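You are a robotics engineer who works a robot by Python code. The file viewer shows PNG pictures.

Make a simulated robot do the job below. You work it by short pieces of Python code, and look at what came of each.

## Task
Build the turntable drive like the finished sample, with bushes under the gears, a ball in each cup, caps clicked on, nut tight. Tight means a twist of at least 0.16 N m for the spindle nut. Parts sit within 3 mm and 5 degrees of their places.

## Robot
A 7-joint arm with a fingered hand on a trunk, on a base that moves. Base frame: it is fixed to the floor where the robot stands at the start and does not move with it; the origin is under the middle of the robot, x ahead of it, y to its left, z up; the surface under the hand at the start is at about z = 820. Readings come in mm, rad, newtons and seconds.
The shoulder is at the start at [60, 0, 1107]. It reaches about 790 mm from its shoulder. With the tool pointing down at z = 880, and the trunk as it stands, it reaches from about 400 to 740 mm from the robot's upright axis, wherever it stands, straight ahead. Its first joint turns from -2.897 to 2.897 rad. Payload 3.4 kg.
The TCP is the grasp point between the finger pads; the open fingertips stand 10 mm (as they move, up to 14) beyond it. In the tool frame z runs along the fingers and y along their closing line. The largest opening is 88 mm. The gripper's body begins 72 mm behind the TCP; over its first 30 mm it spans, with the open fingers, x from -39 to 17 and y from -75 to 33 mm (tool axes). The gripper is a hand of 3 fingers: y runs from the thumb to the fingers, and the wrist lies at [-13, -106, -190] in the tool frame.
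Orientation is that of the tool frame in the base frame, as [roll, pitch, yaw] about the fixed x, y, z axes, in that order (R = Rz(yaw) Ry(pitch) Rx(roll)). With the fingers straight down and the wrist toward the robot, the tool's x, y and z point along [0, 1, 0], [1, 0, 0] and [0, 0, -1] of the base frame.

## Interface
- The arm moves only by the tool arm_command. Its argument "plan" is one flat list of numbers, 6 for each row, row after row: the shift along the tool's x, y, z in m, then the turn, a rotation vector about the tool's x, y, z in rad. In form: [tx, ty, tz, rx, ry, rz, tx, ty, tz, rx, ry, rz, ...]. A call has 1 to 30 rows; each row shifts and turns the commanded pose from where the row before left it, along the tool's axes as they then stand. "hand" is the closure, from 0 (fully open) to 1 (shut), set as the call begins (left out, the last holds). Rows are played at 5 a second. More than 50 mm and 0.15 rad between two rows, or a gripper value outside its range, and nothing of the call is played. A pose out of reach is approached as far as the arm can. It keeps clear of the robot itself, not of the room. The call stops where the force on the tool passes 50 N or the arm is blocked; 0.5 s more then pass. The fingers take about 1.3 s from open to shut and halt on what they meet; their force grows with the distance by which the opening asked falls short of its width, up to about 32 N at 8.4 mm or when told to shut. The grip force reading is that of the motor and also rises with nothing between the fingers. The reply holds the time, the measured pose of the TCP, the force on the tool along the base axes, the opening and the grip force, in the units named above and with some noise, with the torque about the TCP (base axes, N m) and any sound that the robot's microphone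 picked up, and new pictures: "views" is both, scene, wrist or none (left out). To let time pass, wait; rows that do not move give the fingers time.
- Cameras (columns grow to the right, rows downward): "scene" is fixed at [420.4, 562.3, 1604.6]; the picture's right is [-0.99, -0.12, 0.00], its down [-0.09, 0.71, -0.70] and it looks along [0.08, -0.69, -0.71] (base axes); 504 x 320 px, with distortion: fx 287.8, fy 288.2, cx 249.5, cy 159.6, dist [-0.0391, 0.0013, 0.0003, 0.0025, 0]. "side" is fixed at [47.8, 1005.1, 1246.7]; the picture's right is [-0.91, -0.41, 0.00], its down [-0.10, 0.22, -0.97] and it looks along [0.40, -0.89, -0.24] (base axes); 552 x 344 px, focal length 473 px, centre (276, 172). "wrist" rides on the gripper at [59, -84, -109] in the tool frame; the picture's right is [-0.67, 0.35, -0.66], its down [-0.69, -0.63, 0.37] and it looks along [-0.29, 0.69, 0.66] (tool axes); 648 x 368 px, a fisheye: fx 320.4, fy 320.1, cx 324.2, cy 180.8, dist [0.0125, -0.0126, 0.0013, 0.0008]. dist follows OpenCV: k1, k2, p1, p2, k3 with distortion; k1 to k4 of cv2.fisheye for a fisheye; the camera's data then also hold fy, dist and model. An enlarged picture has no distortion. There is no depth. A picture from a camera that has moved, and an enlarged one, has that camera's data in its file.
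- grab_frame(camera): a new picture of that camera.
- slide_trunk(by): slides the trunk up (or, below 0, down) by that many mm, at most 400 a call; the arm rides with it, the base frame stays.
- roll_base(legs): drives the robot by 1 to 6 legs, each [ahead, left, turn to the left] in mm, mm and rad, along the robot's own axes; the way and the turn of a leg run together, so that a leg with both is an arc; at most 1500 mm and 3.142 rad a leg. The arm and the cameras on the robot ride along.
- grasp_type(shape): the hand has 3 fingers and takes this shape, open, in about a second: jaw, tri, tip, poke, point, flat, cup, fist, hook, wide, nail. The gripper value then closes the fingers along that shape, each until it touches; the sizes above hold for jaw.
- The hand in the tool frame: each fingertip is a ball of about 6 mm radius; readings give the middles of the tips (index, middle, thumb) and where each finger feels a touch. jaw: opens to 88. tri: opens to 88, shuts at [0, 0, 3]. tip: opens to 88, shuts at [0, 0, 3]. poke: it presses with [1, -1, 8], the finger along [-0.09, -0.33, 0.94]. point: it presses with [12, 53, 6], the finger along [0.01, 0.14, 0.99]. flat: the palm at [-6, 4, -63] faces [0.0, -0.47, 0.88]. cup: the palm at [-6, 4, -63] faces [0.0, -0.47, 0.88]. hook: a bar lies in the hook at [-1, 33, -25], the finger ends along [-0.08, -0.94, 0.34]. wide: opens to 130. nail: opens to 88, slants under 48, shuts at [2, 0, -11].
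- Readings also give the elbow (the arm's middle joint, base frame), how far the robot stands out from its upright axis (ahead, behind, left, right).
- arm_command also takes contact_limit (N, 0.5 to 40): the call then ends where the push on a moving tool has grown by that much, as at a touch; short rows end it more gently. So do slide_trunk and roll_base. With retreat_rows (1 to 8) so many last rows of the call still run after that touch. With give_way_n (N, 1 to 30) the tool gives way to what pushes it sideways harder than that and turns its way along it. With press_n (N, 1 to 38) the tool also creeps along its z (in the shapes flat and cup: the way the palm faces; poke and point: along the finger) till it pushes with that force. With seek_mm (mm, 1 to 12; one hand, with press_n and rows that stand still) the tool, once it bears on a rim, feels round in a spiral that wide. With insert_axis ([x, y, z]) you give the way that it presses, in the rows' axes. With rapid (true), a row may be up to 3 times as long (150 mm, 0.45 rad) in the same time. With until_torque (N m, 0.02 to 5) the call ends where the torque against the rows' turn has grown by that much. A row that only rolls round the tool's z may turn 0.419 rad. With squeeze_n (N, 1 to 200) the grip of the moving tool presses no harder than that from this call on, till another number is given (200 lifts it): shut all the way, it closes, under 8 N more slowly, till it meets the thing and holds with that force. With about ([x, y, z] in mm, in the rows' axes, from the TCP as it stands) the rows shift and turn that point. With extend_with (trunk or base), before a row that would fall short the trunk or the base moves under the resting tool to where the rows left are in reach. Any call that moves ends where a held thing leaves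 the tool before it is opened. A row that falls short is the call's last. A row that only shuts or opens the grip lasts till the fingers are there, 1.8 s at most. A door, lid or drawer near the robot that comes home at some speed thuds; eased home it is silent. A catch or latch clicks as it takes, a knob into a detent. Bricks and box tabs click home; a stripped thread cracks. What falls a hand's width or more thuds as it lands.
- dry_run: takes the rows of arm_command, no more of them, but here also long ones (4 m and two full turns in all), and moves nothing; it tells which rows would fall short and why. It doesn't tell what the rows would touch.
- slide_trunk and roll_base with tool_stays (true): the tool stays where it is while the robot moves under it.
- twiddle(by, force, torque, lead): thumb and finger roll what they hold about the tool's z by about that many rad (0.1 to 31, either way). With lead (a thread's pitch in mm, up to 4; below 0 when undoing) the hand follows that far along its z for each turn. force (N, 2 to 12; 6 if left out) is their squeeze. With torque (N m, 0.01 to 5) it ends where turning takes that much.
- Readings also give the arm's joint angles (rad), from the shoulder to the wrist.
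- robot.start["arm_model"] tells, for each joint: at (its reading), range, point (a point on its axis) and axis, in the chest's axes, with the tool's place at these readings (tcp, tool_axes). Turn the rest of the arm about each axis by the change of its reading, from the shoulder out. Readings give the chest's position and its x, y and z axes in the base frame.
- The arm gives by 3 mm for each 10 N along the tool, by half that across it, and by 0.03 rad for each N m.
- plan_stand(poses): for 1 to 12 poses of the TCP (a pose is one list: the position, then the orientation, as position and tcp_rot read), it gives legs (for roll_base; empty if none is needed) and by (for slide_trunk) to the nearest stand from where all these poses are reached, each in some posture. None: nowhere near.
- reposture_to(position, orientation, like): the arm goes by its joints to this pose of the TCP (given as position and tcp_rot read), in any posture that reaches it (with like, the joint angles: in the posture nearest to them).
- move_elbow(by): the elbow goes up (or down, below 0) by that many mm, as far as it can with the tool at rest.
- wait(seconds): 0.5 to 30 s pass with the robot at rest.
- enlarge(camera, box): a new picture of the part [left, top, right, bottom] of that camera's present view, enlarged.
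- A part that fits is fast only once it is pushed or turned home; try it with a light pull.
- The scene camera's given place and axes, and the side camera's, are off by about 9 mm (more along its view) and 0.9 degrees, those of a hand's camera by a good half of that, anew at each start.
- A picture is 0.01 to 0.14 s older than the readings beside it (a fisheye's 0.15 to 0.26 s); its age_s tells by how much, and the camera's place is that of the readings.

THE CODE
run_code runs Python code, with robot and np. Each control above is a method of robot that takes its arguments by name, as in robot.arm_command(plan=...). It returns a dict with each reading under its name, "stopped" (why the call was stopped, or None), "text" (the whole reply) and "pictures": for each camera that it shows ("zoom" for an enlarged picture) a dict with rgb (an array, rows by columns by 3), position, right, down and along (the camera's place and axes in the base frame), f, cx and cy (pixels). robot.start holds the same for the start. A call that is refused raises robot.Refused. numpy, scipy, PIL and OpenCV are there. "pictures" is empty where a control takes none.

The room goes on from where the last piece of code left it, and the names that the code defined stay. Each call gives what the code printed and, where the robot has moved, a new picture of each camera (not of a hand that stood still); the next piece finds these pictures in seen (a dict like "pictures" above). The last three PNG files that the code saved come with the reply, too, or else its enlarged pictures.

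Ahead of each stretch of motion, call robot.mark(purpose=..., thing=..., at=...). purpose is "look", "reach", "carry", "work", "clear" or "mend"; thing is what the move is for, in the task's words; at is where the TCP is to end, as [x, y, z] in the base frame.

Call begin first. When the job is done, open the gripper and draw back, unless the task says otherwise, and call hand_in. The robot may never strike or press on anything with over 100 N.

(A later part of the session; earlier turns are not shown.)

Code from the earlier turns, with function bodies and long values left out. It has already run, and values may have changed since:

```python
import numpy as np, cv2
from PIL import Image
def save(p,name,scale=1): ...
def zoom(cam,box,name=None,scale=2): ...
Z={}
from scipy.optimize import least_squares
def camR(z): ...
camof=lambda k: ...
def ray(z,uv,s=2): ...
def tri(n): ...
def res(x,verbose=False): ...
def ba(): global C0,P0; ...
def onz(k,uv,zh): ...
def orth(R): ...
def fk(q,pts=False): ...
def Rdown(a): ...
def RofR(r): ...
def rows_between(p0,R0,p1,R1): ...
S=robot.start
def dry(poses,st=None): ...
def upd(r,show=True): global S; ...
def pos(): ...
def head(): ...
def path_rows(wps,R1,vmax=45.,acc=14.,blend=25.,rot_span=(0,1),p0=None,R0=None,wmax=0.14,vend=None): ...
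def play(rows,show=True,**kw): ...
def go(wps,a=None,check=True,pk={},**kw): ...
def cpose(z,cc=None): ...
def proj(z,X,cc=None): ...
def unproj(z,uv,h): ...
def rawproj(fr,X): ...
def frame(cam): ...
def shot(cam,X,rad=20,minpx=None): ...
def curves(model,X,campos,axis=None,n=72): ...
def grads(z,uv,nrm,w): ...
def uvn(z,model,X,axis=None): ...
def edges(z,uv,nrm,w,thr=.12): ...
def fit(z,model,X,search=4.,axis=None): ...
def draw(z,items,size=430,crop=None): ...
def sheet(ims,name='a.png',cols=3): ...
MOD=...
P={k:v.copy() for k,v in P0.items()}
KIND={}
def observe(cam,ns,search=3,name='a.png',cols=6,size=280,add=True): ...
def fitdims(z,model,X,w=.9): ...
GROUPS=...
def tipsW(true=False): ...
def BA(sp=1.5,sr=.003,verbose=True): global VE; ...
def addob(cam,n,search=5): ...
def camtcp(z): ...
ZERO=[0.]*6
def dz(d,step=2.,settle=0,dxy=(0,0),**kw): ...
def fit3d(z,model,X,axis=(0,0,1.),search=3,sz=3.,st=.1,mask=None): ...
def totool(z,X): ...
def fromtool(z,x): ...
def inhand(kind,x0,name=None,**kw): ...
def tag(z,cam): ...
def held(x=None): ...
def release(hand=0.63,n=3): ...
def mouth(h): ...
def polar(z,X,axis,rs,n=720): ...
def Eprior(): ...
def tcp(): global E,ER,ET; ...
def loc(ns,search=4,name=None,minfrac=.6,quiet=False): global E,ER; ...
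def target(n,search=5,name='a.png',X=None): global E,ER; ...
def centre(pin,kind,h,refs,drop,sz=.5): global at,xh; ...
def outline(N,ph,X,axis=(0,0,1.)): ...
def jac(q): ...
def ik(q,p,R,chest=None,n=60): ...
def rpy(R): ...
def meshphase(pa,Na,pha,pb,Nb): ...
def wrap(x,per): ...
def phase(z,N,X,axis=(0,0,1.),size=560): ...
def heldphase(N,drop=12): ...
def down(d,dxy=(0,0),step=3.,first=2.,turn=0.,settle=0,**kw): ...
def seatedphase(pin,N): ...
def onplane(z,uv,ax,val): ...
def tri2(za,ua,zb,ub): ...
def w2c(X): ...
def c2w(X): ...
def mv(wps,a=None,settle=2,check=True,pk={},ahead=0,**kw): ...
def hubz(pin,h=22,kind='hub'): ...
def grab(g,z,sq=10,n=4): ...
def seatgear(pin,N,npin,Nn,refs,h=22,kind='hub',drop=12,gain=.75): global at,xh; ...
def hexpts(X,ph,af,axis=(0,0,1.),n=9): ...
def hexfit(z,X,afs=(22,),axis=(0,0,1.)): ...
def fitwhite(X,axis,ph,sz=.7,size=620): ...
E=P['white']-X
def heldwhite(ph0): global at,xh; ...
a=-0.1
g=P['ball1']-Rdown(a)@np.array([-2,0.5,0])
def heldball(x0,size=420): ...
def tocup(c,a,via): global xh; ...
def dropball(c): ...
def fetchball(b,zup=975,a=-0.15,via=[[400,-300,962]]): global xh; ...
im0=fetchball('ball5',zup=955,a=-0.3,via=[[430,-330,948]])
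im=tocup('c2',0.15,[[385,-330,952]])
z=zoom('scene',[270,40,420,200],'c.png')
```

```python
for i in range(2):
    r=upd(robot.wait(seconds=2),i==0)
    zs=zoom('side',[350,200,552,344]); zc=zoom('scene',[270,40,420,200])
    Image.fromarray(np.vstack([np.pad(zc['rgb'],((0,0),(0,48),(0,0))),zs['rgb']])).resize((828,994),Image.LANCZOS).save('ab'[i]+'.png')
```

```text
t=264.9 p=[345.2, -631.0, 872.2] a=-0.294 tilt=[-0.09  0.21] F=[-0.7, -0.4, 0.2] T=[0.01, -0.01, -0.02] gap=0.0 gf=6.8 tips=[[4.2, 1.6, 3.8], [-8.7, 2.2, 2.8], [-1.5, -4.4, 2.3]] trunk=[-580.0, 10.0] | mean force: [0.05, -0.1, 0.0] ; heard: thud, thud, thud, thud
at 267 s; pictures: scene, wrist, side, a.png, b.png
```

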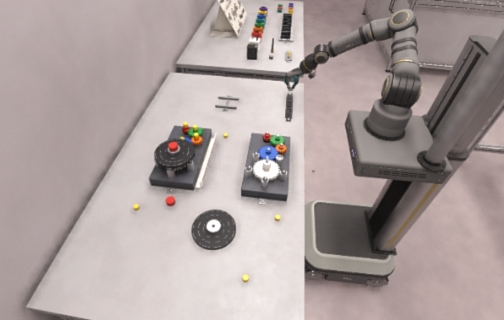

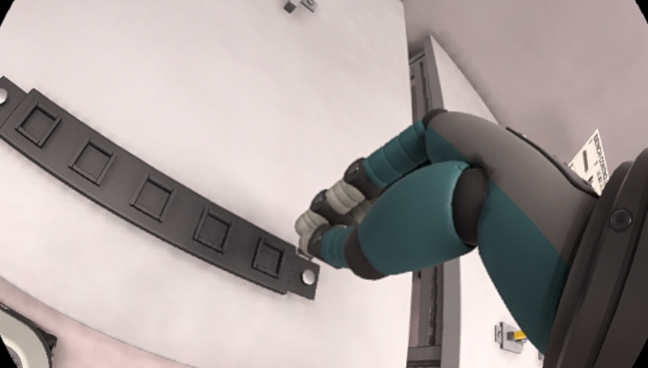

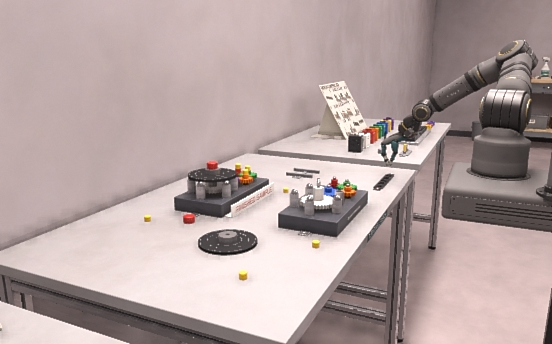

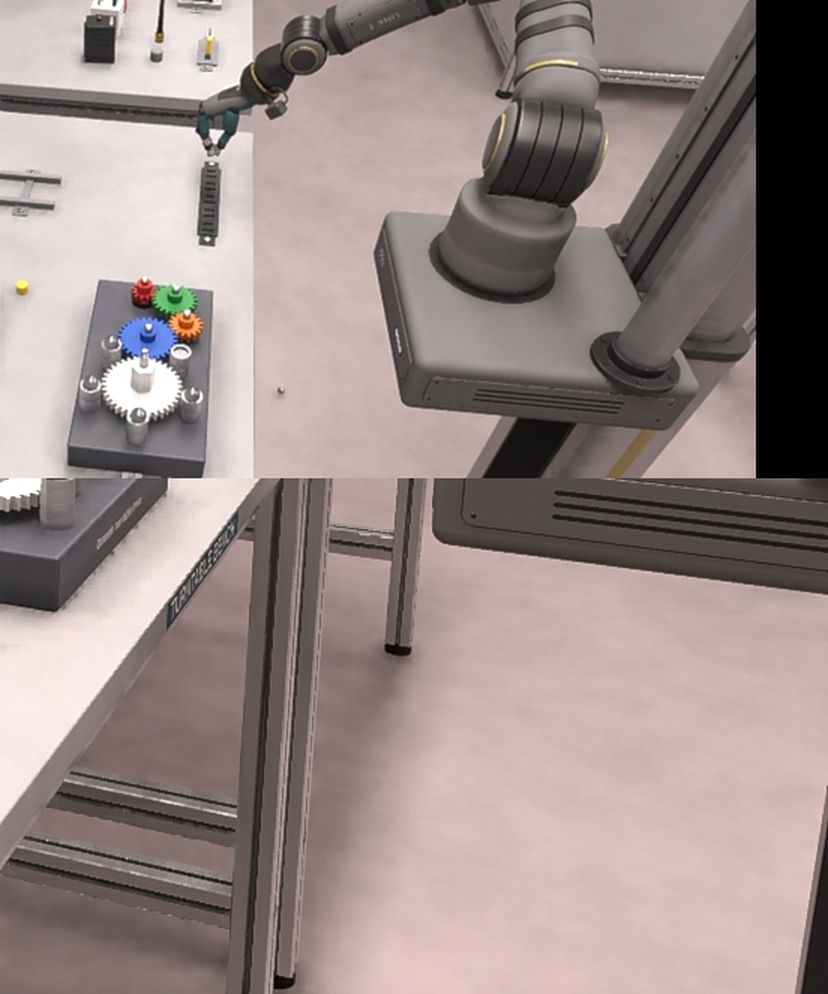

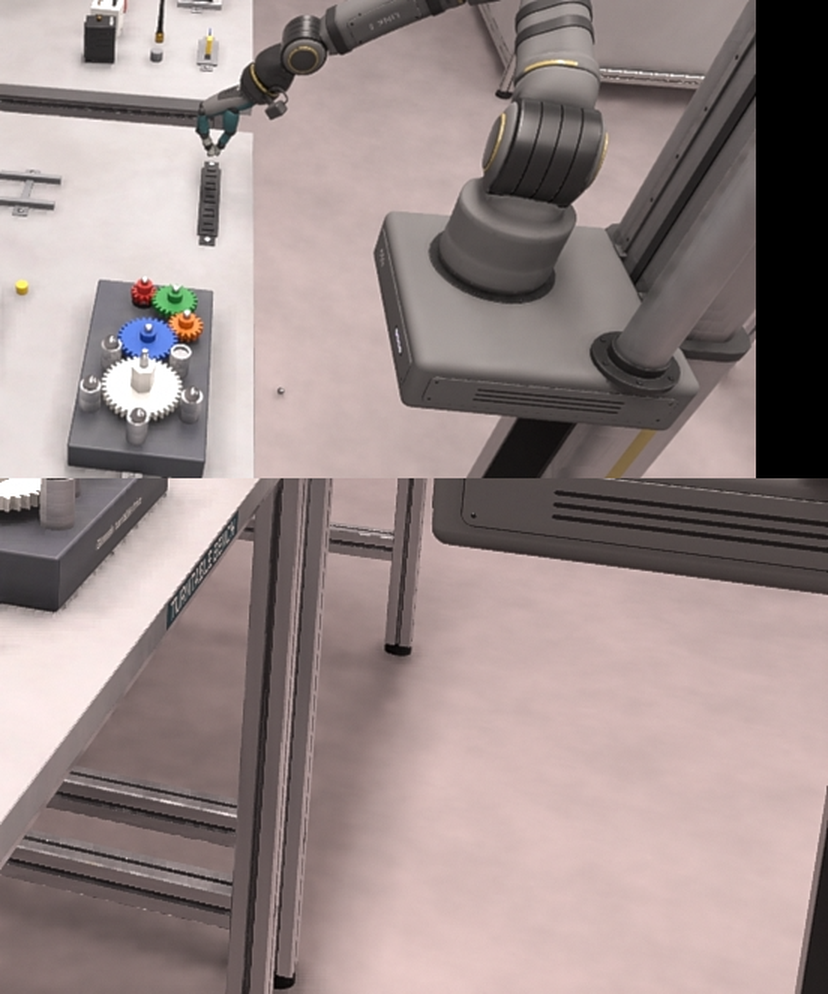

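```python
tag(zc,'scene'); Xf=unproj(zc,(281/1.5,391/1.5),9.); z=shot('scene',Xf,60); Xf,inf=fit(z,MOD['ball'],Xf,8); print(Xf,inf['frac'],inf['rms'])
sheet([draw(z,[(MOD['ball'],Xf)],size=500,crop=(Xf,80))],'a.png',1)
tag(zs,'side'); print('next table leg',unproj(zs,(286/1.5,(985-478)/1.5),0.),'far leg',unproj(zs,(398/1.5,(652-478)/1.5),0.))
print('cart foot',unproj(zc,(503/1.5,95/1.5),0.))
zoom('scene',[290,0,504,200],'b.png')
for a_ in (0,-.7,-1.57):
    print(a_,robot.plan_stand(poses=[[float(Xf[0]),float(Xf[1]),h]+rpy(Rdown(a_)) for h in (12,150)])['text'])
```

```text
[  74.74 -915.37    9.  ] 0.5138888888888888 0.5668754877416013
next table leg [ 299.85 -911.28    0.  ] far leg [  292.63 -2032.69     0.  ]
cart foot [ -844.64 -2573.57     0.  ]
0 legs: [[0.0, -300.0, 0.0]]
by: -500.0
-0.7 legs: [[-75.0, -300.0, 0.0], [0.0, 0.0, 0.262]]
by: -500.0
-1.57 legs: [[75.0, -225.0, 0.0]]
by: -500.0
at 267 s; pictures: scene, wrist, side, a.png, b.png
```

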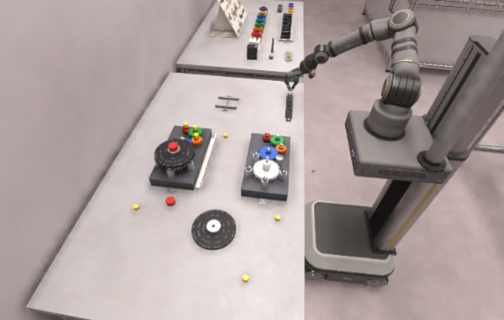

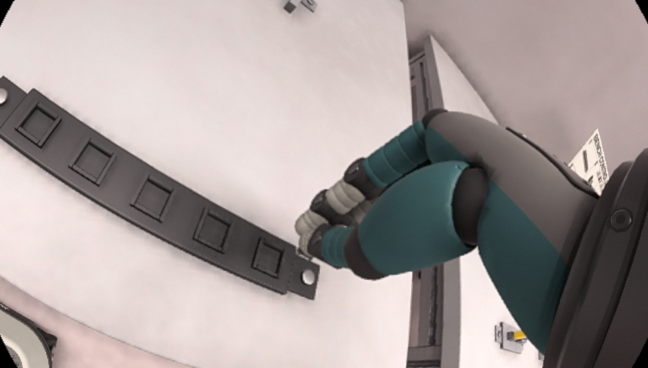

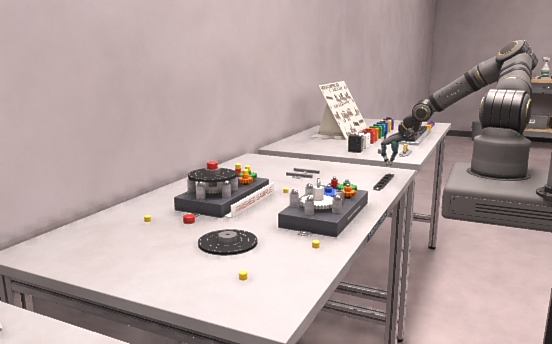

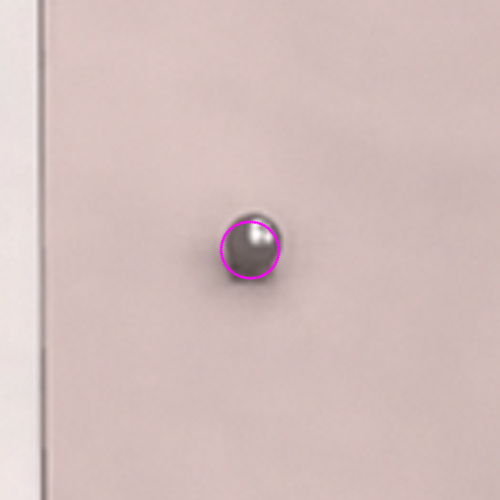

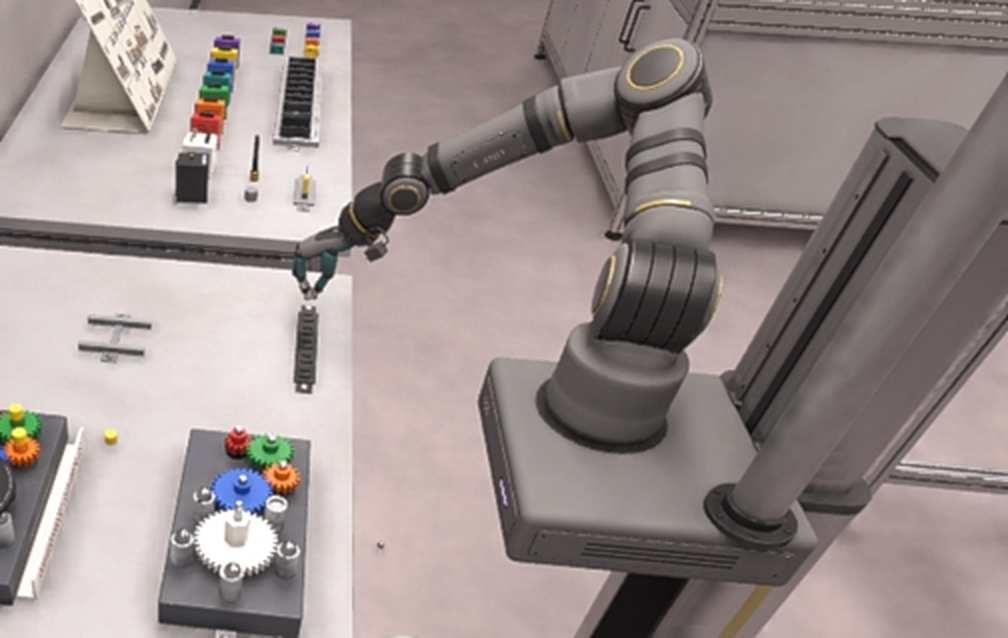

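```python
P['ballF']=np.array([74.,-918,9.]); KIND['ballF']='ball'
robot.mark(purpose='mend',thing='ball',at=[74,-918,12])
t0=tcp()
mv([[t0[0],t0[1],925],[300,-680,965]],a=-.5,settle=0,pk=dict(blend=30),hand=0.66)
qb,e_,el=ik([1.43,.6,0,1.8,0,.3,0],[74,-790,950],Rdown(-1.45)); print(qb,e_)
r=upd(robot.reposture_to(position=[74,-790,950],orientation=rpy(Rdown(-1.45)),like=[float(v) for v in qb])); print(r['joint angles'],r['elbow'])
r=upd(robot.roll_base(legs=[[0,-125,0]])); print(r['robot x, y, heading'],r['stands out'])
```

```text
t=268.9 p=[299.4, -681.2, 965.4] a=-0.503 tilt=[-0.18  0.23] F=[0.6, -0.5, -0.4] T=[-0.02, 0.02, 0.03] gap=27.9 gf=0.1 tips=[[5.3, 20.3, 3.8], [-9.0, 21.3, 2.6], [0.0, -21.1, 3.2]] trunk=[-580.0, 10.0] | joints allow a turn about the tool's z of: [2.967, 0.0]
[ 1.49  0.43  0.03  1.9   0.01  0.16 -0.03] 6.012859719498647e-07
t=272.0 p=[74.7, -789.4, 949.2] a=-1.449 tilt=[ 0.17 -0.  ] F=[0.2, 0.4, 0.8] T=[-0.01, 0.0, 0.02] gap=28.0 gf=0.1 tips=[[5.3, 20.3, 3.8], [-9.0, 21.3, 2.6], [0.0, -21.1, 3.2]] trunk=[-580.0, 10.0] | 
[1.464, 0.422, -0.003, 1.909, 0.087, 0.164, -0.099] [23.2, -439.8, 1329.1]
t=273.6 p=[72.6, -915.7, 949.6] a=-1.449 tilt=[ 0.12 -0.01] F=[0.9, -0.1, 1.1] T=[-0.01, -0.02, -0.01] gap=28.0 gf=0.0 tips=[[5.3, 20.3, 3.8], [-9.0, 21.3, 2.6], [0.0, -21.1, 3.2]] trunk=[-580.0, 10.0] | 
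[-52.2, -430.5, 0.002] [258.0, 258.0, 277.0, 542.0]
at 274 s; pictures: scene, wrist, side
```

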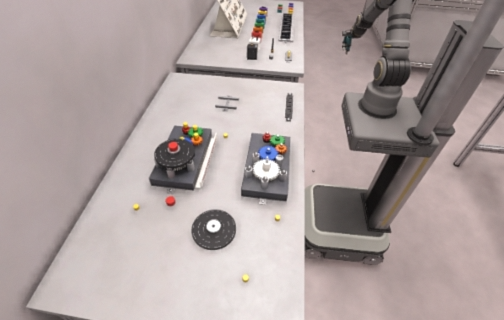

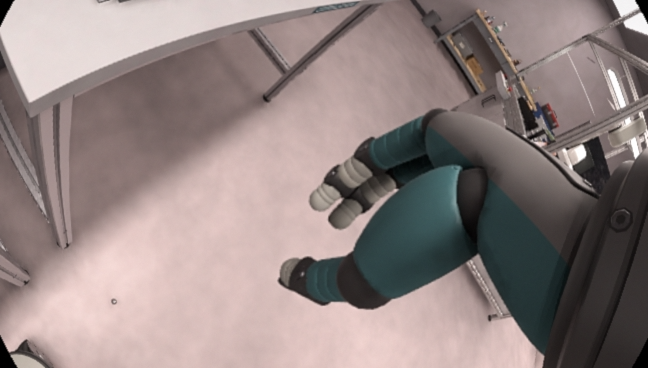

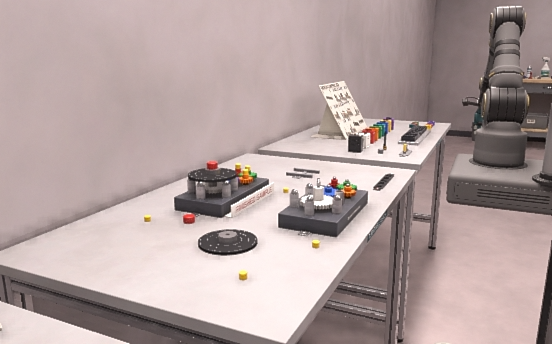

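```python
r=upd(robot.slide_trunk(by=-400)); assert not r['stopped']
r=upd(robot.slide_trunk(by=-150)); assert not r['stopped']
tcp(); z=shot('wrist',P['ballF'],40); X,inf=fit(z,MOD['ball'],P['ballF'],14); print(X+E,inf['frac'],inf['rms']); assert inf['frac']>.6
P['ballF']=np.r_[(X+E)[:2],9.]
a=-1.45; g=P['ballF']-Rdown(a)@np.array([-.5,0,0])
mv([[g[0],g[1],150],[g[0],g[1],45]],a=a,pk=dict(blend=30,vmax=40,acc=10),ahead=35)
tcp(); z=shot('wrist',P['ballF']-E,24); X,ax,inf=fit3d(z,MOD['ball'],P['ballF']-E,search=7,sz=3,st=.001); print(X+E,inf,totool(z,X))
sheet([draw(z,[(MOD['ball'],X)],size=520,crop=(X,22))],'a.png',1)
```

```text
t=278.9 p=[74.2, -917.5, 551.1] a=-1.449 tilt=[ 0.12 -0.01] F=[1.1, 0.0, -0.6] T=[-0.01, -0.02, -0.02] gap=28.0 gf=0.2 tips=[[5.3, 20.3, 3.8], [-9.0, 21.3, 2.6], [0.0, -21.1, 3.2]] trunk=[-180.0, 410.0] | 
t=281.1 p=[74.1, -916.1, 400.2] a=-1.449 tilt=[ 0.12 -0.01] F=[-0.7, 0.0, 1.0] T=[0.05, -0.04, 0.03] gap=28.0 gf=0.0 tips=[[5.3, 20.3, 3.8], [-9.0, 21.3, 2.6], [0.0, -21.1, 3.2]] trunk=[-30.0, 560.0] | 
[  74.75 -918.92    9.4 ] 0.3611111111111111 0.08404647982958158
Traceback (most recent call last):
  File "code83", line 4, in <module>
    tcp(); z=shot('wrist',P['ballF'],40); X,inf=fit(z,MOD['ball'],P['ballF'],14); print(X+E,inf['frac'],inf['rms']); assert inf['frac']>.6
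                                                                                                                            ^^^^^^^^^^^^^^
AssertionError
at 281 s; pictures: scene, wrist, side, 965_zoom.png
```

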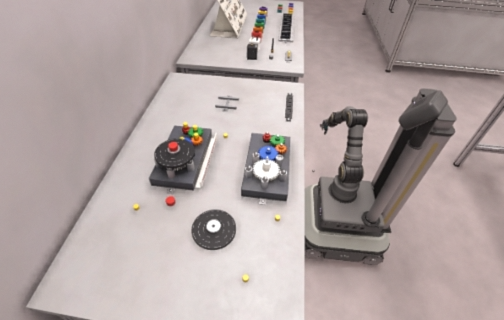

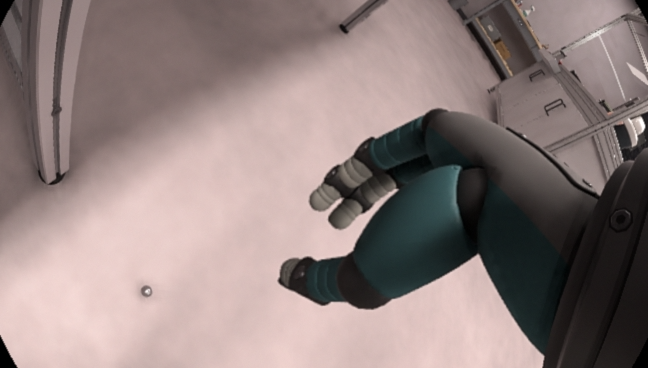

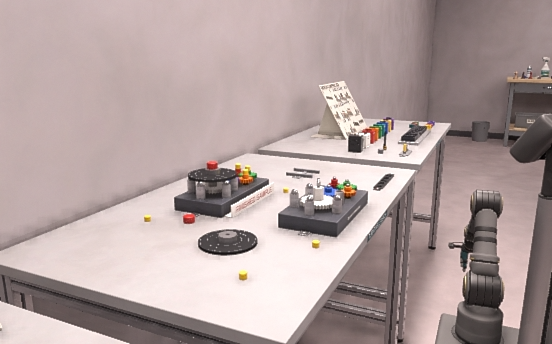

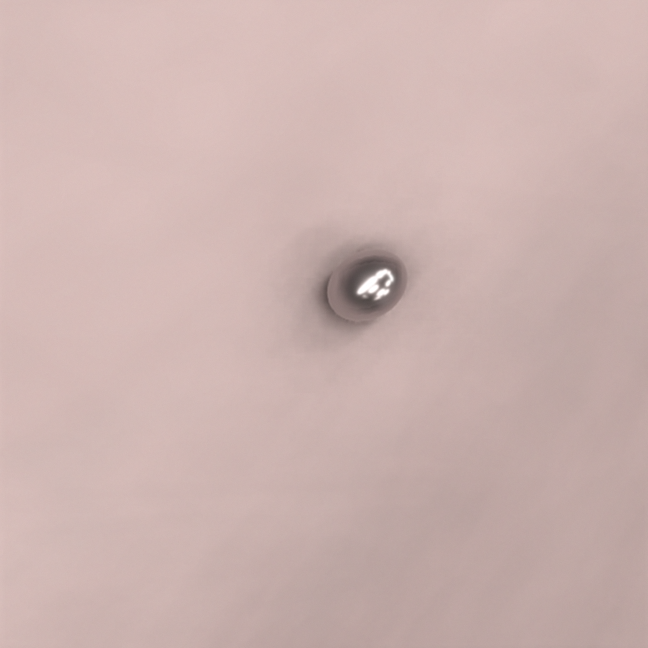

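```python
P['ballF']=np.array([74.6,-918.6,9.])
a=-1.45; g=P['ballF']-Rdown(a)@np.array([-.5,0,0])
mv([[g[0],g[1],150],[g[0],g[1],45]],a=a,pk=dict(blend=30,vmax=40,acc=10),ahead=35)
def fitball(z,X,search=5,thr=.04):
    X=np.array(X,float); p,R=cpose(z); ppm=z['f']/((X-p)@R[:,2]); m=[('b',9.)]
    if search: X,_=fit(z,m,X,search)
    for wm in(.9,.5,.4):
        uv,nrm,I=uvn(z,m,X); off,ok=edges(z,uv,nrm,wm*ppm,thr)
        f=least_squares(lambda d:nrm[ok]@d[:2]+d[2]-off[ok],[0,0,0],loss='cauchy',f_scale=.06*ppm); X=unproj(z,proj(z,X)[0]+f.x[:2],X[2])
    print('ball frac %.2f rms %.3f size %.2f mm'%(ok.mean(),np.median(abs(f.fun))/ppm,f.x[2]/ppm)); return X
tcp(); z=shot('wrist',P['ballF']-E,24); X=fitball(z,P['ballF']-E); print(X+E,totool(z,X),S['joint angles'])
zc=shot('scene',P['ballF'],60)
sheet([draw(z,[(MOD['ball'],X)],size=600,crop=(X,22)),draw(zc,[(MOD['ball'],X+E)],size=600,crop=(X+[0,0,20],80))],'a.png',2)
```

```text
t=284.1 p=[75.6, -919.3, 45.8] a=-1.449 tilt=[ 0.12 -0.01] F=[0.1, 0.4, -0.9] T=[-0.02, 0.01, -0.01] gap=28.0 gf=0.1 tips=[[5.3, 20.3, 3.8], [-9.0, 21.3, 2.6], [0.0, -21.1, 3.2]] trunk=[-30.0, 560.0] | mean force: [-0.02, -0.01, -0.35] ; joints allow a turn about the tool's z of: [0.349, -0.349]
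ball frac 0.78 rms 0.022 size 0.09 mm
[  74.61 -920.27    9.  ] [-0.93  0.78 35.86] [1.511, 1.581, 0.056, 1.243, 0.017, -0.326, -0.101]
at 284 s; pictures: scene, wrist, side, a.png
```

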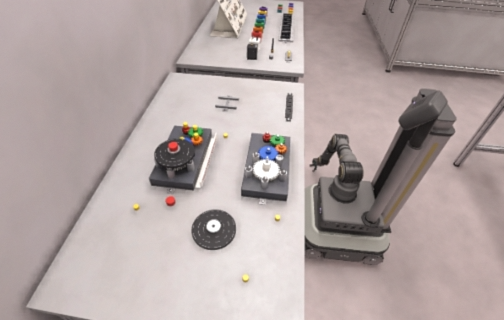

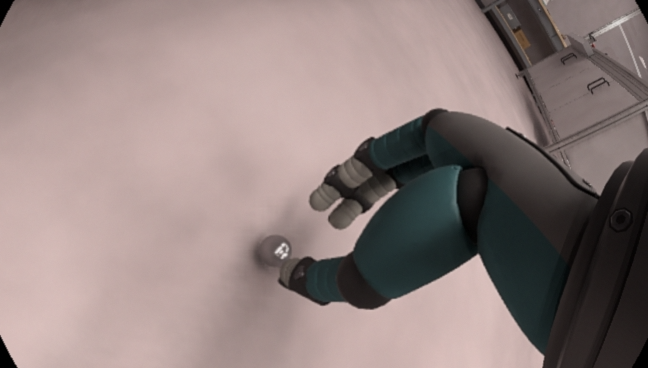

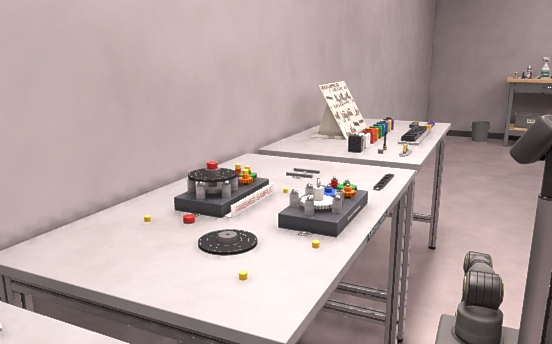

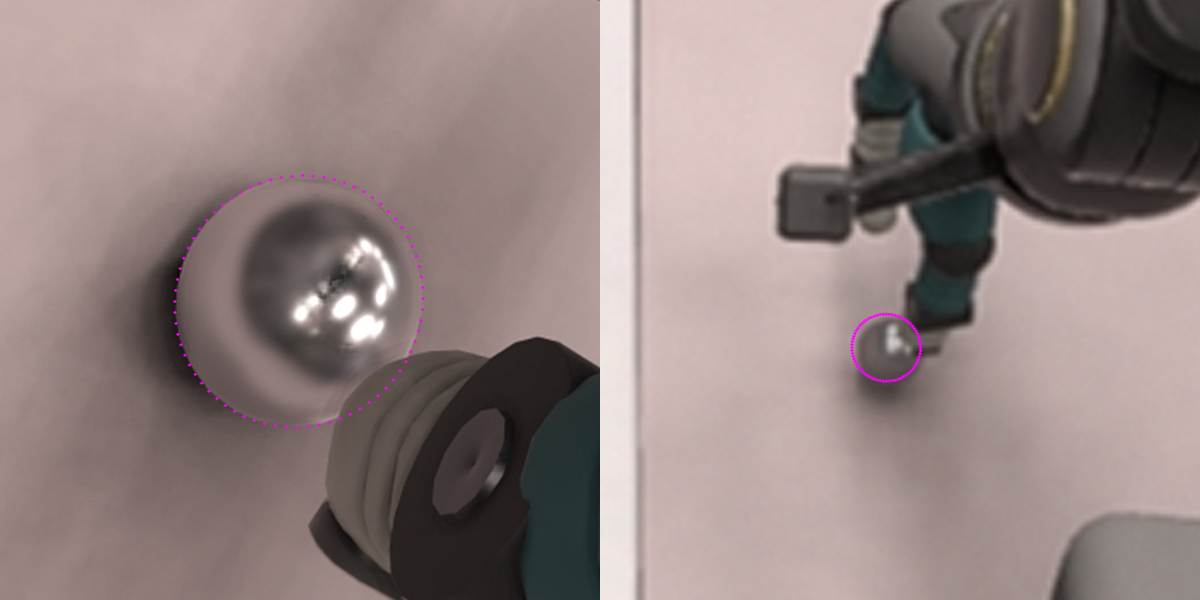

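```python
R=RofR(S); d=R@np.array([-.3,.6,0]); xh=np.zeros(3)
down(29,d[:2],first=5,step=6)
dz(-8,step=1.,contact_limit=1.5)
fr=frame('wrist'); X0=fromtool(fr,np.array([-.5,0,1.])); z=shot('wrist',X0,24); X=fitball(z,X0,4); print(totool(z,X))
sheet([draw(z,[(MOD['ball'],X)],size=600,crop=(X,24))],'a.png',1)
```

```text
t=285.6 p=[74.8, -919.2, 15.8] a=-1.449 tilt=[ 0.12 -0.01] F=[0.5, 0.0, -1.2] T=[0.02, -0.04, 0.0] gap=28.0 gf=0.1 tips=[[5.3, 20.3, 3.8], [-9.0, 21.3, 2.6], [0.0, -21.1, 3.2]] trunk=[-30.0, 560.0] | joints allow a turn about the tool's z of: [0.349, -0.175]
t=287.9 p=[76.3, -920.8, 10.6] a=-1.449 tilt=[ 0.12 -0.01] F=[-1.6, 0.2, 1.4] T=[0.02, -0.01, 0.0] gap=29.1 gf=0.0 tips=[[5.2, 19.6, 2.9], [-9.0, 21.3, 2.6], [-0.1, -22.2, 3.4]] trunk=[-30.0, 560.0] | touch: [[8.1, 20.3, 9.9], -, -] ; joints allow a turn about the tool's z of: [0.175, -0.175] ; stopped in row 8: the force on the tool changed by as much as was asked; the commanded pose now lies on the row's line, as far along as the tool got
STOPPED stopped in row 8: the force on the tool changed by as much as was asked; the commanded pose now lies on the row's line, as far along as the tool got
ball frac 0.85 rms 0.016 size 0.06 mm
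[-0.69 -0.08  1.  ]
at 288 s; pictures: scene, wrist, side, a.png
```

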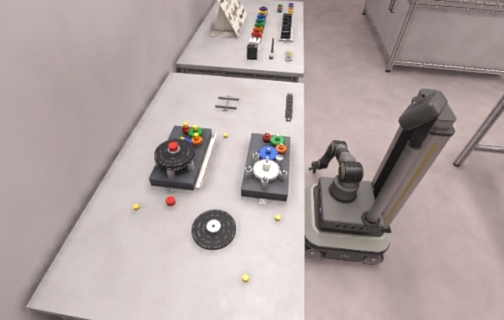

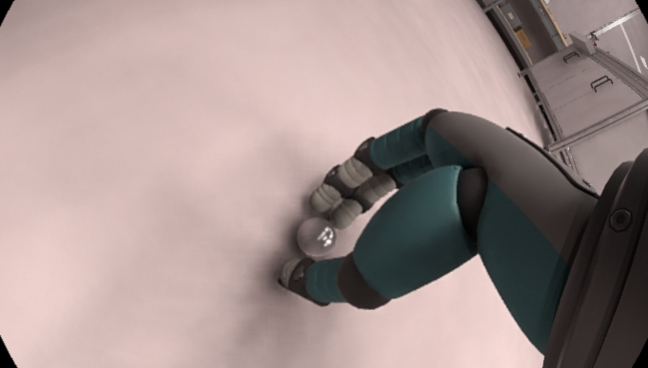

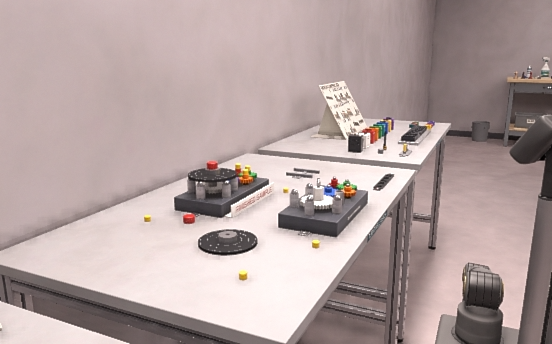

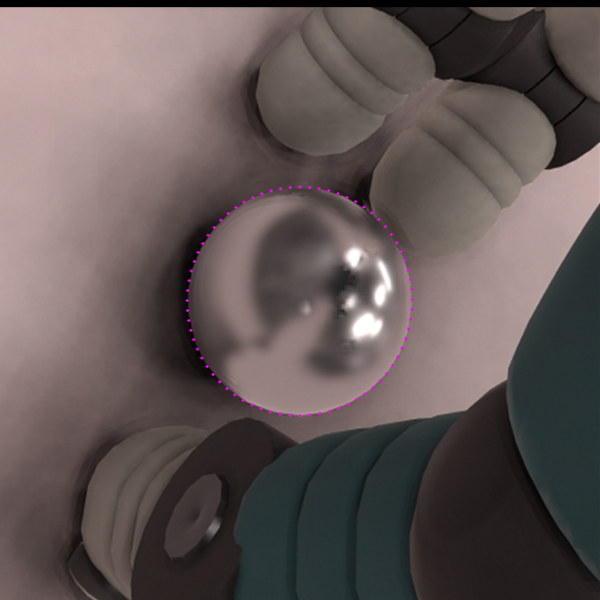

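```python
play([[0,0,-.0014,0,0,0],ZERO])
play([ZERO]*6,hand=1.0,squeeze_n=6)
fr=frame('wrist'); X0=fromtool(fr,np.array([-1,0,2.2])); z=shot('wrist',X0,24); X=fitball(z,X0,4); xh=totool(z,X); print(xh)
sheet([draw(z,[(MOD['ball'],X)],size=600,crop=(X,24))],'a.png',1)
```

```text
t=288.7 p=[75.0, -919.2, 12.0] a=-1.449 tilt=[ 0.12 -0.01] F=[-0.3, 0.1, 0.1] T=[-0.01, 0.03, 0.01] gap=29.7 gf=0.1 tips=[[6.1, 21.3, 3.4], [-9.0, 21.3, 2.6], [-0.1, -22.2, 3.4]] trunk=[-30.0, 560.0] | joints allow a turn about the tool's z of: [0.175, -0.175]
t=291.2 p=[75.0, -919.4, 12.1] a=-1.449 tilt=[ 0.12 -0.01] F=[-0.4, 1.5, -0.3] T=[-0.01, 0.0, -0.03] gap=9.8 gf=6.0 tips=[[4.8, 10.6, 4.4], [-9.9, 9.8, 2.5], [0.6, -14.8, 2.9]] trunk=[-30.0, 560.0] | mean force: [-0.09, -0.1, 0.22] ; touch: [[2.7, 7.2, 3.1], [-7.6, 7.4, 3.8], [0.2, -8.7, 2.9]] ; joints allow a turn about the tool's z of: [0.175, -0.175]
ball frac 0.76 rms 0.032 size 0.07 mm
[-0.86 -0.39  2.2 ]
at 291 s; pictures: scene, wrist, side, a.png
```

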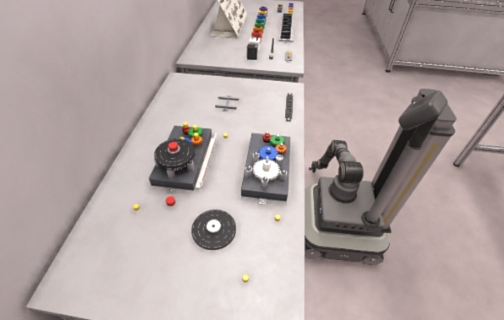

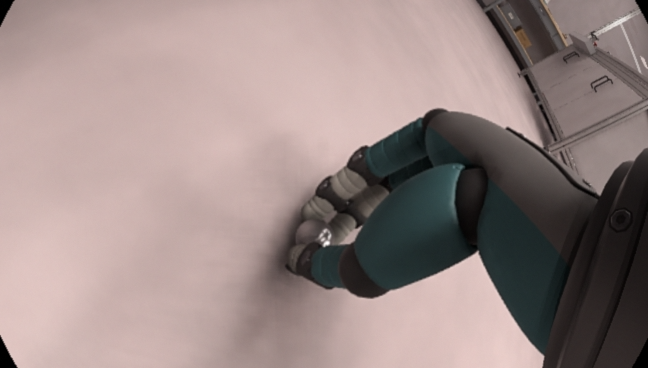

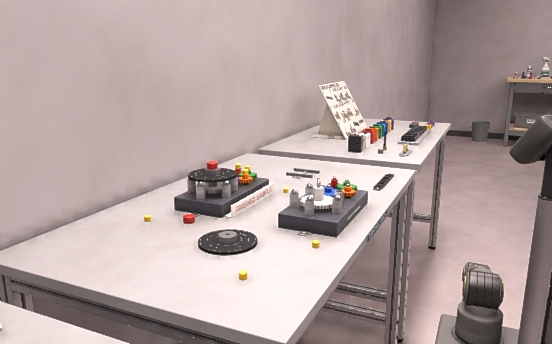

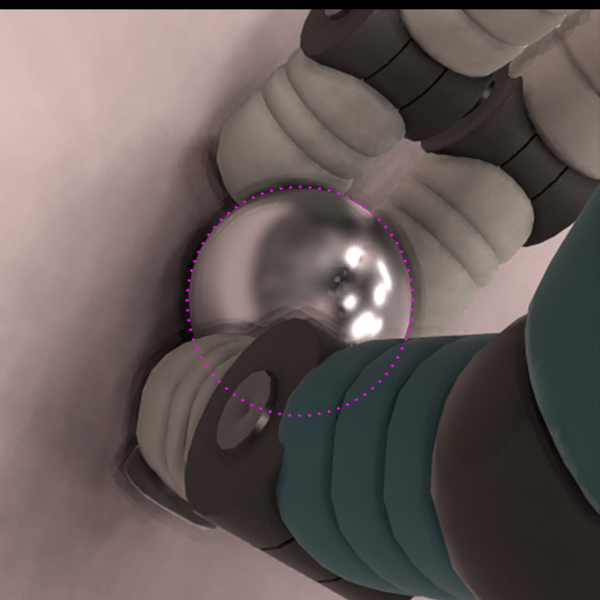

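```python
robot.mark(purpose='mend',thing='ball',at=[382,-149,906])
t0=tcp()
mv([[t0[0],t0[1],410]],a=-1.45,settle=0,pk=dict(acc=4,vmax=35,vend=9)); assert not S['stopped']
def ballnow(z0=2.2):
    global xh
    fr=frame('wrist'); X0=fromtool(fr,np.array([xh[0],xh[1],z0])); z=shot('wrist',X0,24); X=fitball(z,X0,2.5); xh=totool(z,X); print('in hand',xh); return draw(z,[(MOD['ball'],X)],size=420,crop=(X,22))
im0=ballnow()
r=upd(robot.slide_trunk(by=400)); assert not r['stopped']
r=upd(robot.slide_trunk(by=150)); assert not r['stopped']
im=ballnow(); sheet([im0,im],'a.png',2); print(S['joint angles'])
```

```text
t=295.2 p=[75.6, -919.4, 410.1] a=-1.449 tilt=[ 0.12 -0.01] F=[-0.3, -1.2, -0.1] T=[-0.03, 0.01, 0.01] gap=10.2 gf=6.4 tips=[[4.8, 10.6, 4.4], [-9.0, 9.8, 2.5], [0.6, -14.8, 2.9]] trunk=[-30.0, 560.0] | touch: [[2.7, 6.6, 2.5], [-7.4, 7.2, 2.5], [0.2, -9.0, 3.2]] ; joints allow a turn about the tool's z of: [2.269, -2.094]
ball frac 0.88 rms 0.031 size 0.08 mm
in hand [-1.13 -0.19  2.2 ]
t=300.6 p=[74.7, -920.7, 808.9] a=-1.449 tilt=[ 0.12 -0.01] F=[-0.5, 0.1, 0.0] T=[-0.03, 0.0, -0.01] gap=9.7 gf=5.8 tips=[[4.8, 10.6, 4.4], [-8.6, 11.3, 4.9], [-0.3, -13.0, 2.7]] trunk=[-430.0, 160.0] | touch: [[3.0, 8.2, 3.2], [-6.9, 7.9, 2.5], [0.5, -9.2, 3.2]]
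t=303.0 p=[74.9, -919.8, 959.0] a=-1.449 tilt=[ 0.12 -0.01] F=[-0.1, -0.6, -0.2] T=[0.04, 0.01, 0.0] gap=9.7 gf=5.9 tips=[[4.8, 10.6, 4.4], [-8.6, 11.3, 4.9], [-0.3, -13.0, 2.7]] trunk=[-580.0, 10.0] | touch: [[2.8, 8.5, 3.4], [-7.2, 8.2, 3.4], [-0.1, -9.0, 3.4]]
ball frac 0.75 rms 0.051 size 0.04 mm
in hand [-1.3  0.2  2.2]
[1.436, 0.414, -0.033, 1.888, 0.117, 0.195, -0.12]
at 303 s; pictures: scene, wrist, side, a.png
```

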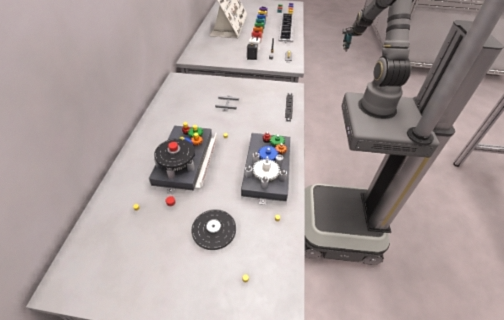

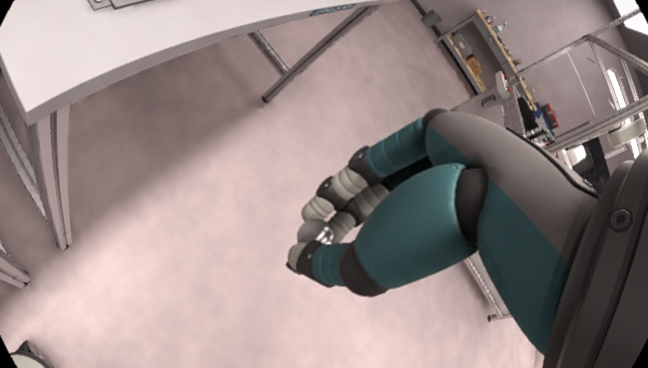

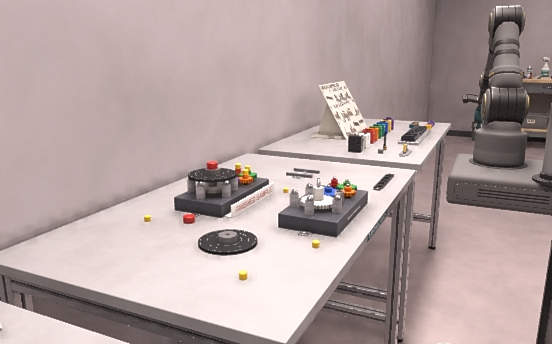

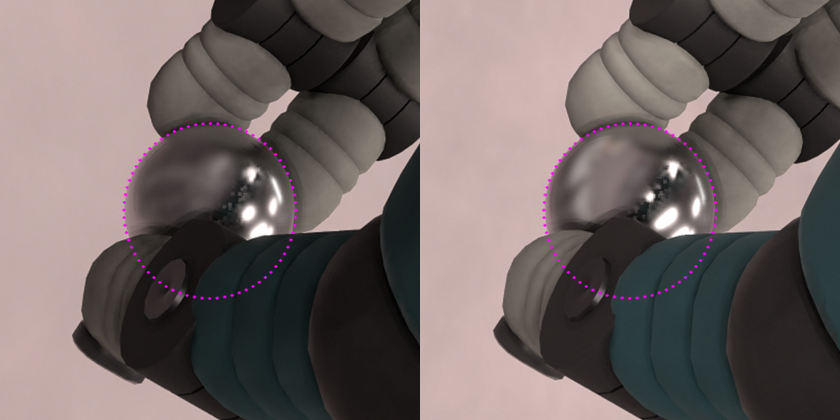

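```python
a=0.2; g=P['c2']-Rdown(a)@np.array([xh[0],xh[1],0])
mv([[330,-800,960],[470,-480,958],[g[0],g[1],958],[g[0],g[1],924]],a=a,pk=dict(blend=[130,150,28],rot_span=(0,.93),acc=9,vmax=44),ahead=19)
assert not S['stopped']
loc(['c2','spin','pinB','pinO','pinG','pinM','capC','platter'],name='a.png'); im=ballnow(); sheet([im],'b.png',1); print(held()-P['c2'],S['joint angles'])
```

```text
t=309.6 p=[382.8, -148.1, 924.9] a=0.196 tilt=[-0.35  0.11] F=[0.4, -0.3, -0.7] T=[0.01, -0.01, -0.01] gap=10.8 gf=5.9 tips=[[4.8, 10.6, 4.4], [-9.9, 11.3, 3.0], [0.4, -13.3, 2.6]] trunk=[-580.0, 10.0] | mean force: [0.06, 0.02, -0.2] ; touch: [[2.8, 8.1, 3.4], [-5.9, 6.8, 3.7], [-1.3, -8.0, 2.5]] ; joints allow a turn about the tool's z of: [2.443, -0.349]
E [-1.5   0.65  0.51] rot [-0.06 -0.01  0.  ] sd [0.14 0.1  0.16] {'c2': [-0.2, -0.2], 'spin': [-0.4, 0.2], 'pinO': [0.0, -0.3], 'pinG': [0.1, 0.0], 'pinM': [0.4, 0.2]} reading-true [-0.11 -1.46  1.07]
ball frac 0.78 rms 0.031 size 0.04 mm
in hand [-1.58  0.59  2.2 ]
[ 1.59  1.13 26.2 ] [-1.211, 0.494, -0.543, 2.004, -0.524, 0.183, 1.089]
at 310 s; pictures: scene, wrist, side, a.png, b.png
```

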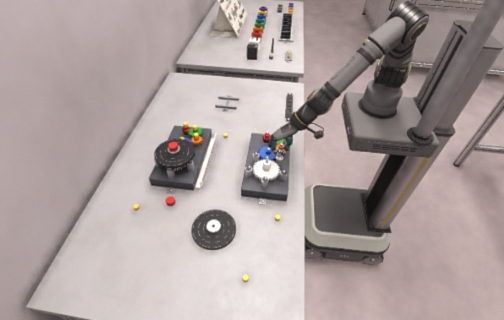

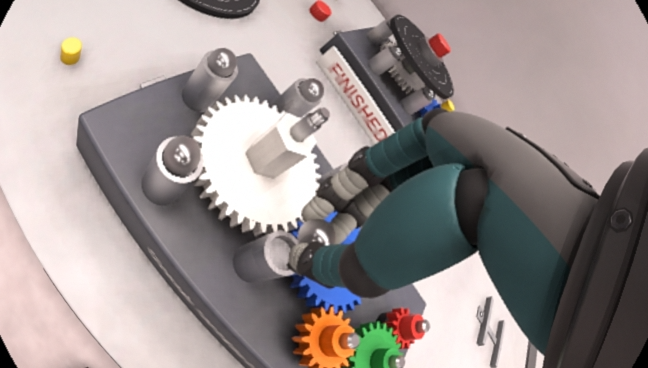

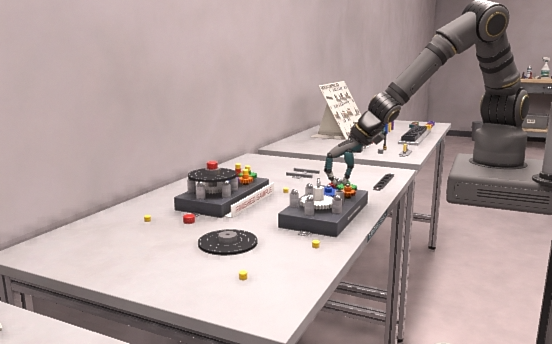

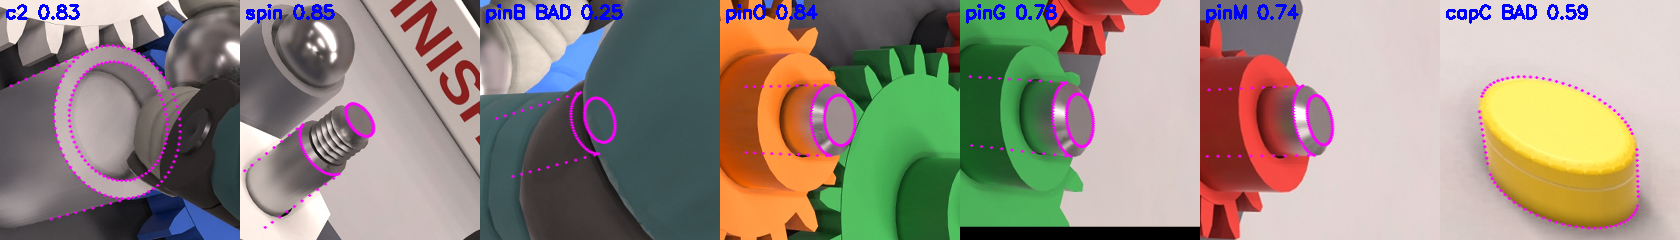

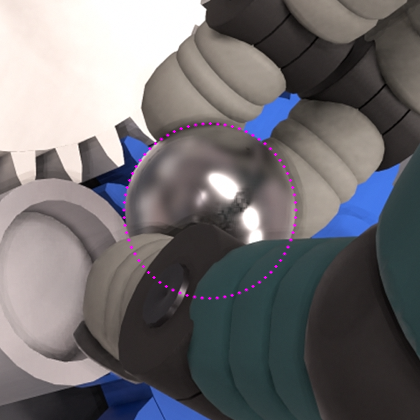

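```python
dropball('c2')
print('sign end',tri2(Z['w1'],(815,748),Z['s1'],(797,276)),tri2(Z['w1'],(815,748),Z['d1'],(888,390)))
```

```text
t=311.4 p=[382.0, -149.5, 906.0] a=0.196 tilt=[-0.35  0.11] F=[-0.4, -0.1, -0.5] T=[-0.01, 0.01, 0.02] gap=10.8 gf=5.4 tips=[[4.8, 10.6, 4.4], [-9.9, 11.3, 3.0], [0.4, -13.3, 2.6]] trunk=[-580.0, 10.0] | touch: [[2.9, 8.7, 3.3], [-7.0, 6.8, 2.6], [-0.7, -8.5, 2.3]] ; joints allow a turn about the tool's z of: [2.618, -0.349]
t=313.2 p=[381.9, -149.6, 906.2] a=0.196 tilt=[-0.35  0.11] F=[0.6, -0.2, -0.5] T=[0.02, -0.01, 0.03] gap=29.2 gf=0.1 tips=[[5.8, 21.8, 4.6], [-9.4, 21.2, 3.4], [-0.8, -22.5, 3.9]] trunk=[-580.0, 10.0] | mean force: [0.18, -0.1, 0.07] ; joints allow a turn about the tool's z of: [2.618, -0.349]
sign end [ 638.13 -298.35  852.03] [ 637.77 -298.35  852.72]
at 313 s; pictures: scene, wrist, side, c.png
```

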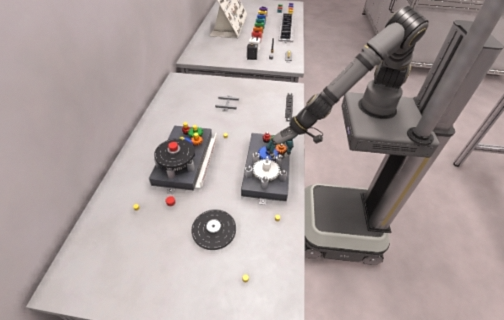

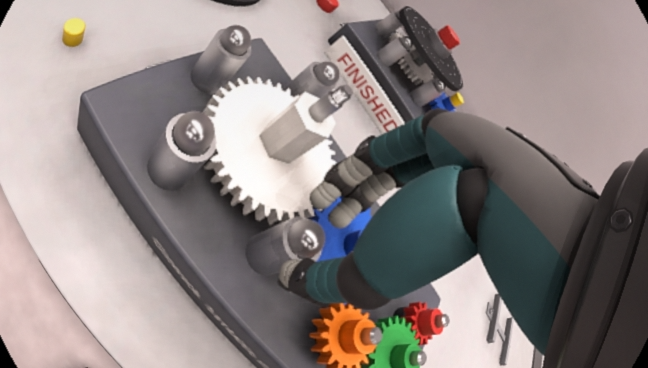

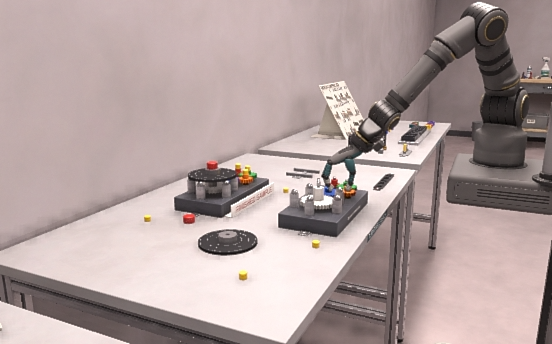

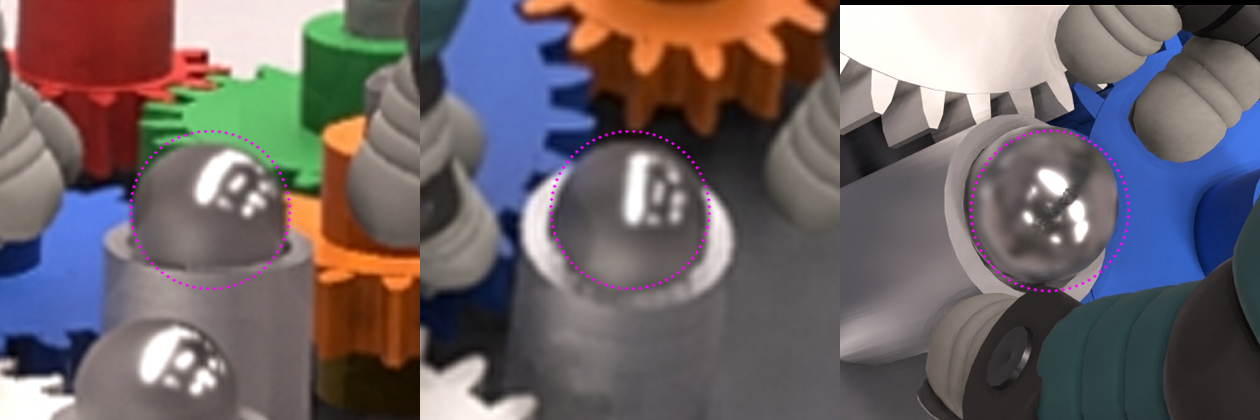

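```python
MOD['cupfull']=[('c',0,12,(-110,110)),('s',-2,-22,11.95)]
for c in GROUPS[0]: KIND[c]='cupfull'
def tocap(n,a,wps,blend,span=(.15,.85)):
    global g
    robot.mark(purpose='reach',thing='cap',at=[float(P[n][0]),float(P[n][1]),831])
    g=P[n]-Rdown(a)@np.array([-.8,0.3,0]); t0=tcp()
    mv([[t0[0],t0[1],wps[0]]]+wps[1:]+[[g[0],g[1],915],[g[0],g[1],859]],a=a,pk=dict(blend=blend,rot_span=span),ahead=29,hand=0.66)
    X=target(n,name='a.png'); print(tcp()-g,S['joint angles'])
tocap('capA',-0.6,[955],[28,40])
```

```text
t=315.9 p=[606.5, -311.9, 858.6] a=-0.598 tilt=[-0.09 -0.08] F=[-0.2, -0.1, -0.4] T=[0.0, -0.01, 0.0] gap=29.2 gf=0.0 tips=[[5.3, 20.5, 4.1], [-9.4, 21.2, 3.4], [-0.8, -22.5, 3.9]] trunk=[-580.0, 10.0] | mean force: [0.07, 0.19, 0.47] ; joints allow a turn about the tool's z of: [0.349, -1.745]
capA E [-1.29  0.85  1.29] frac 0.77 rms 0.030 reading-true [ 2.07 -0.3  -2.85]
[ 0.17  1.78 27.77] [-0.552, 1.168, -0.454, 1.03, -0.218, 0.642, 1.189]
at 316 s; pictures: scene, wrist, side, a.png
```

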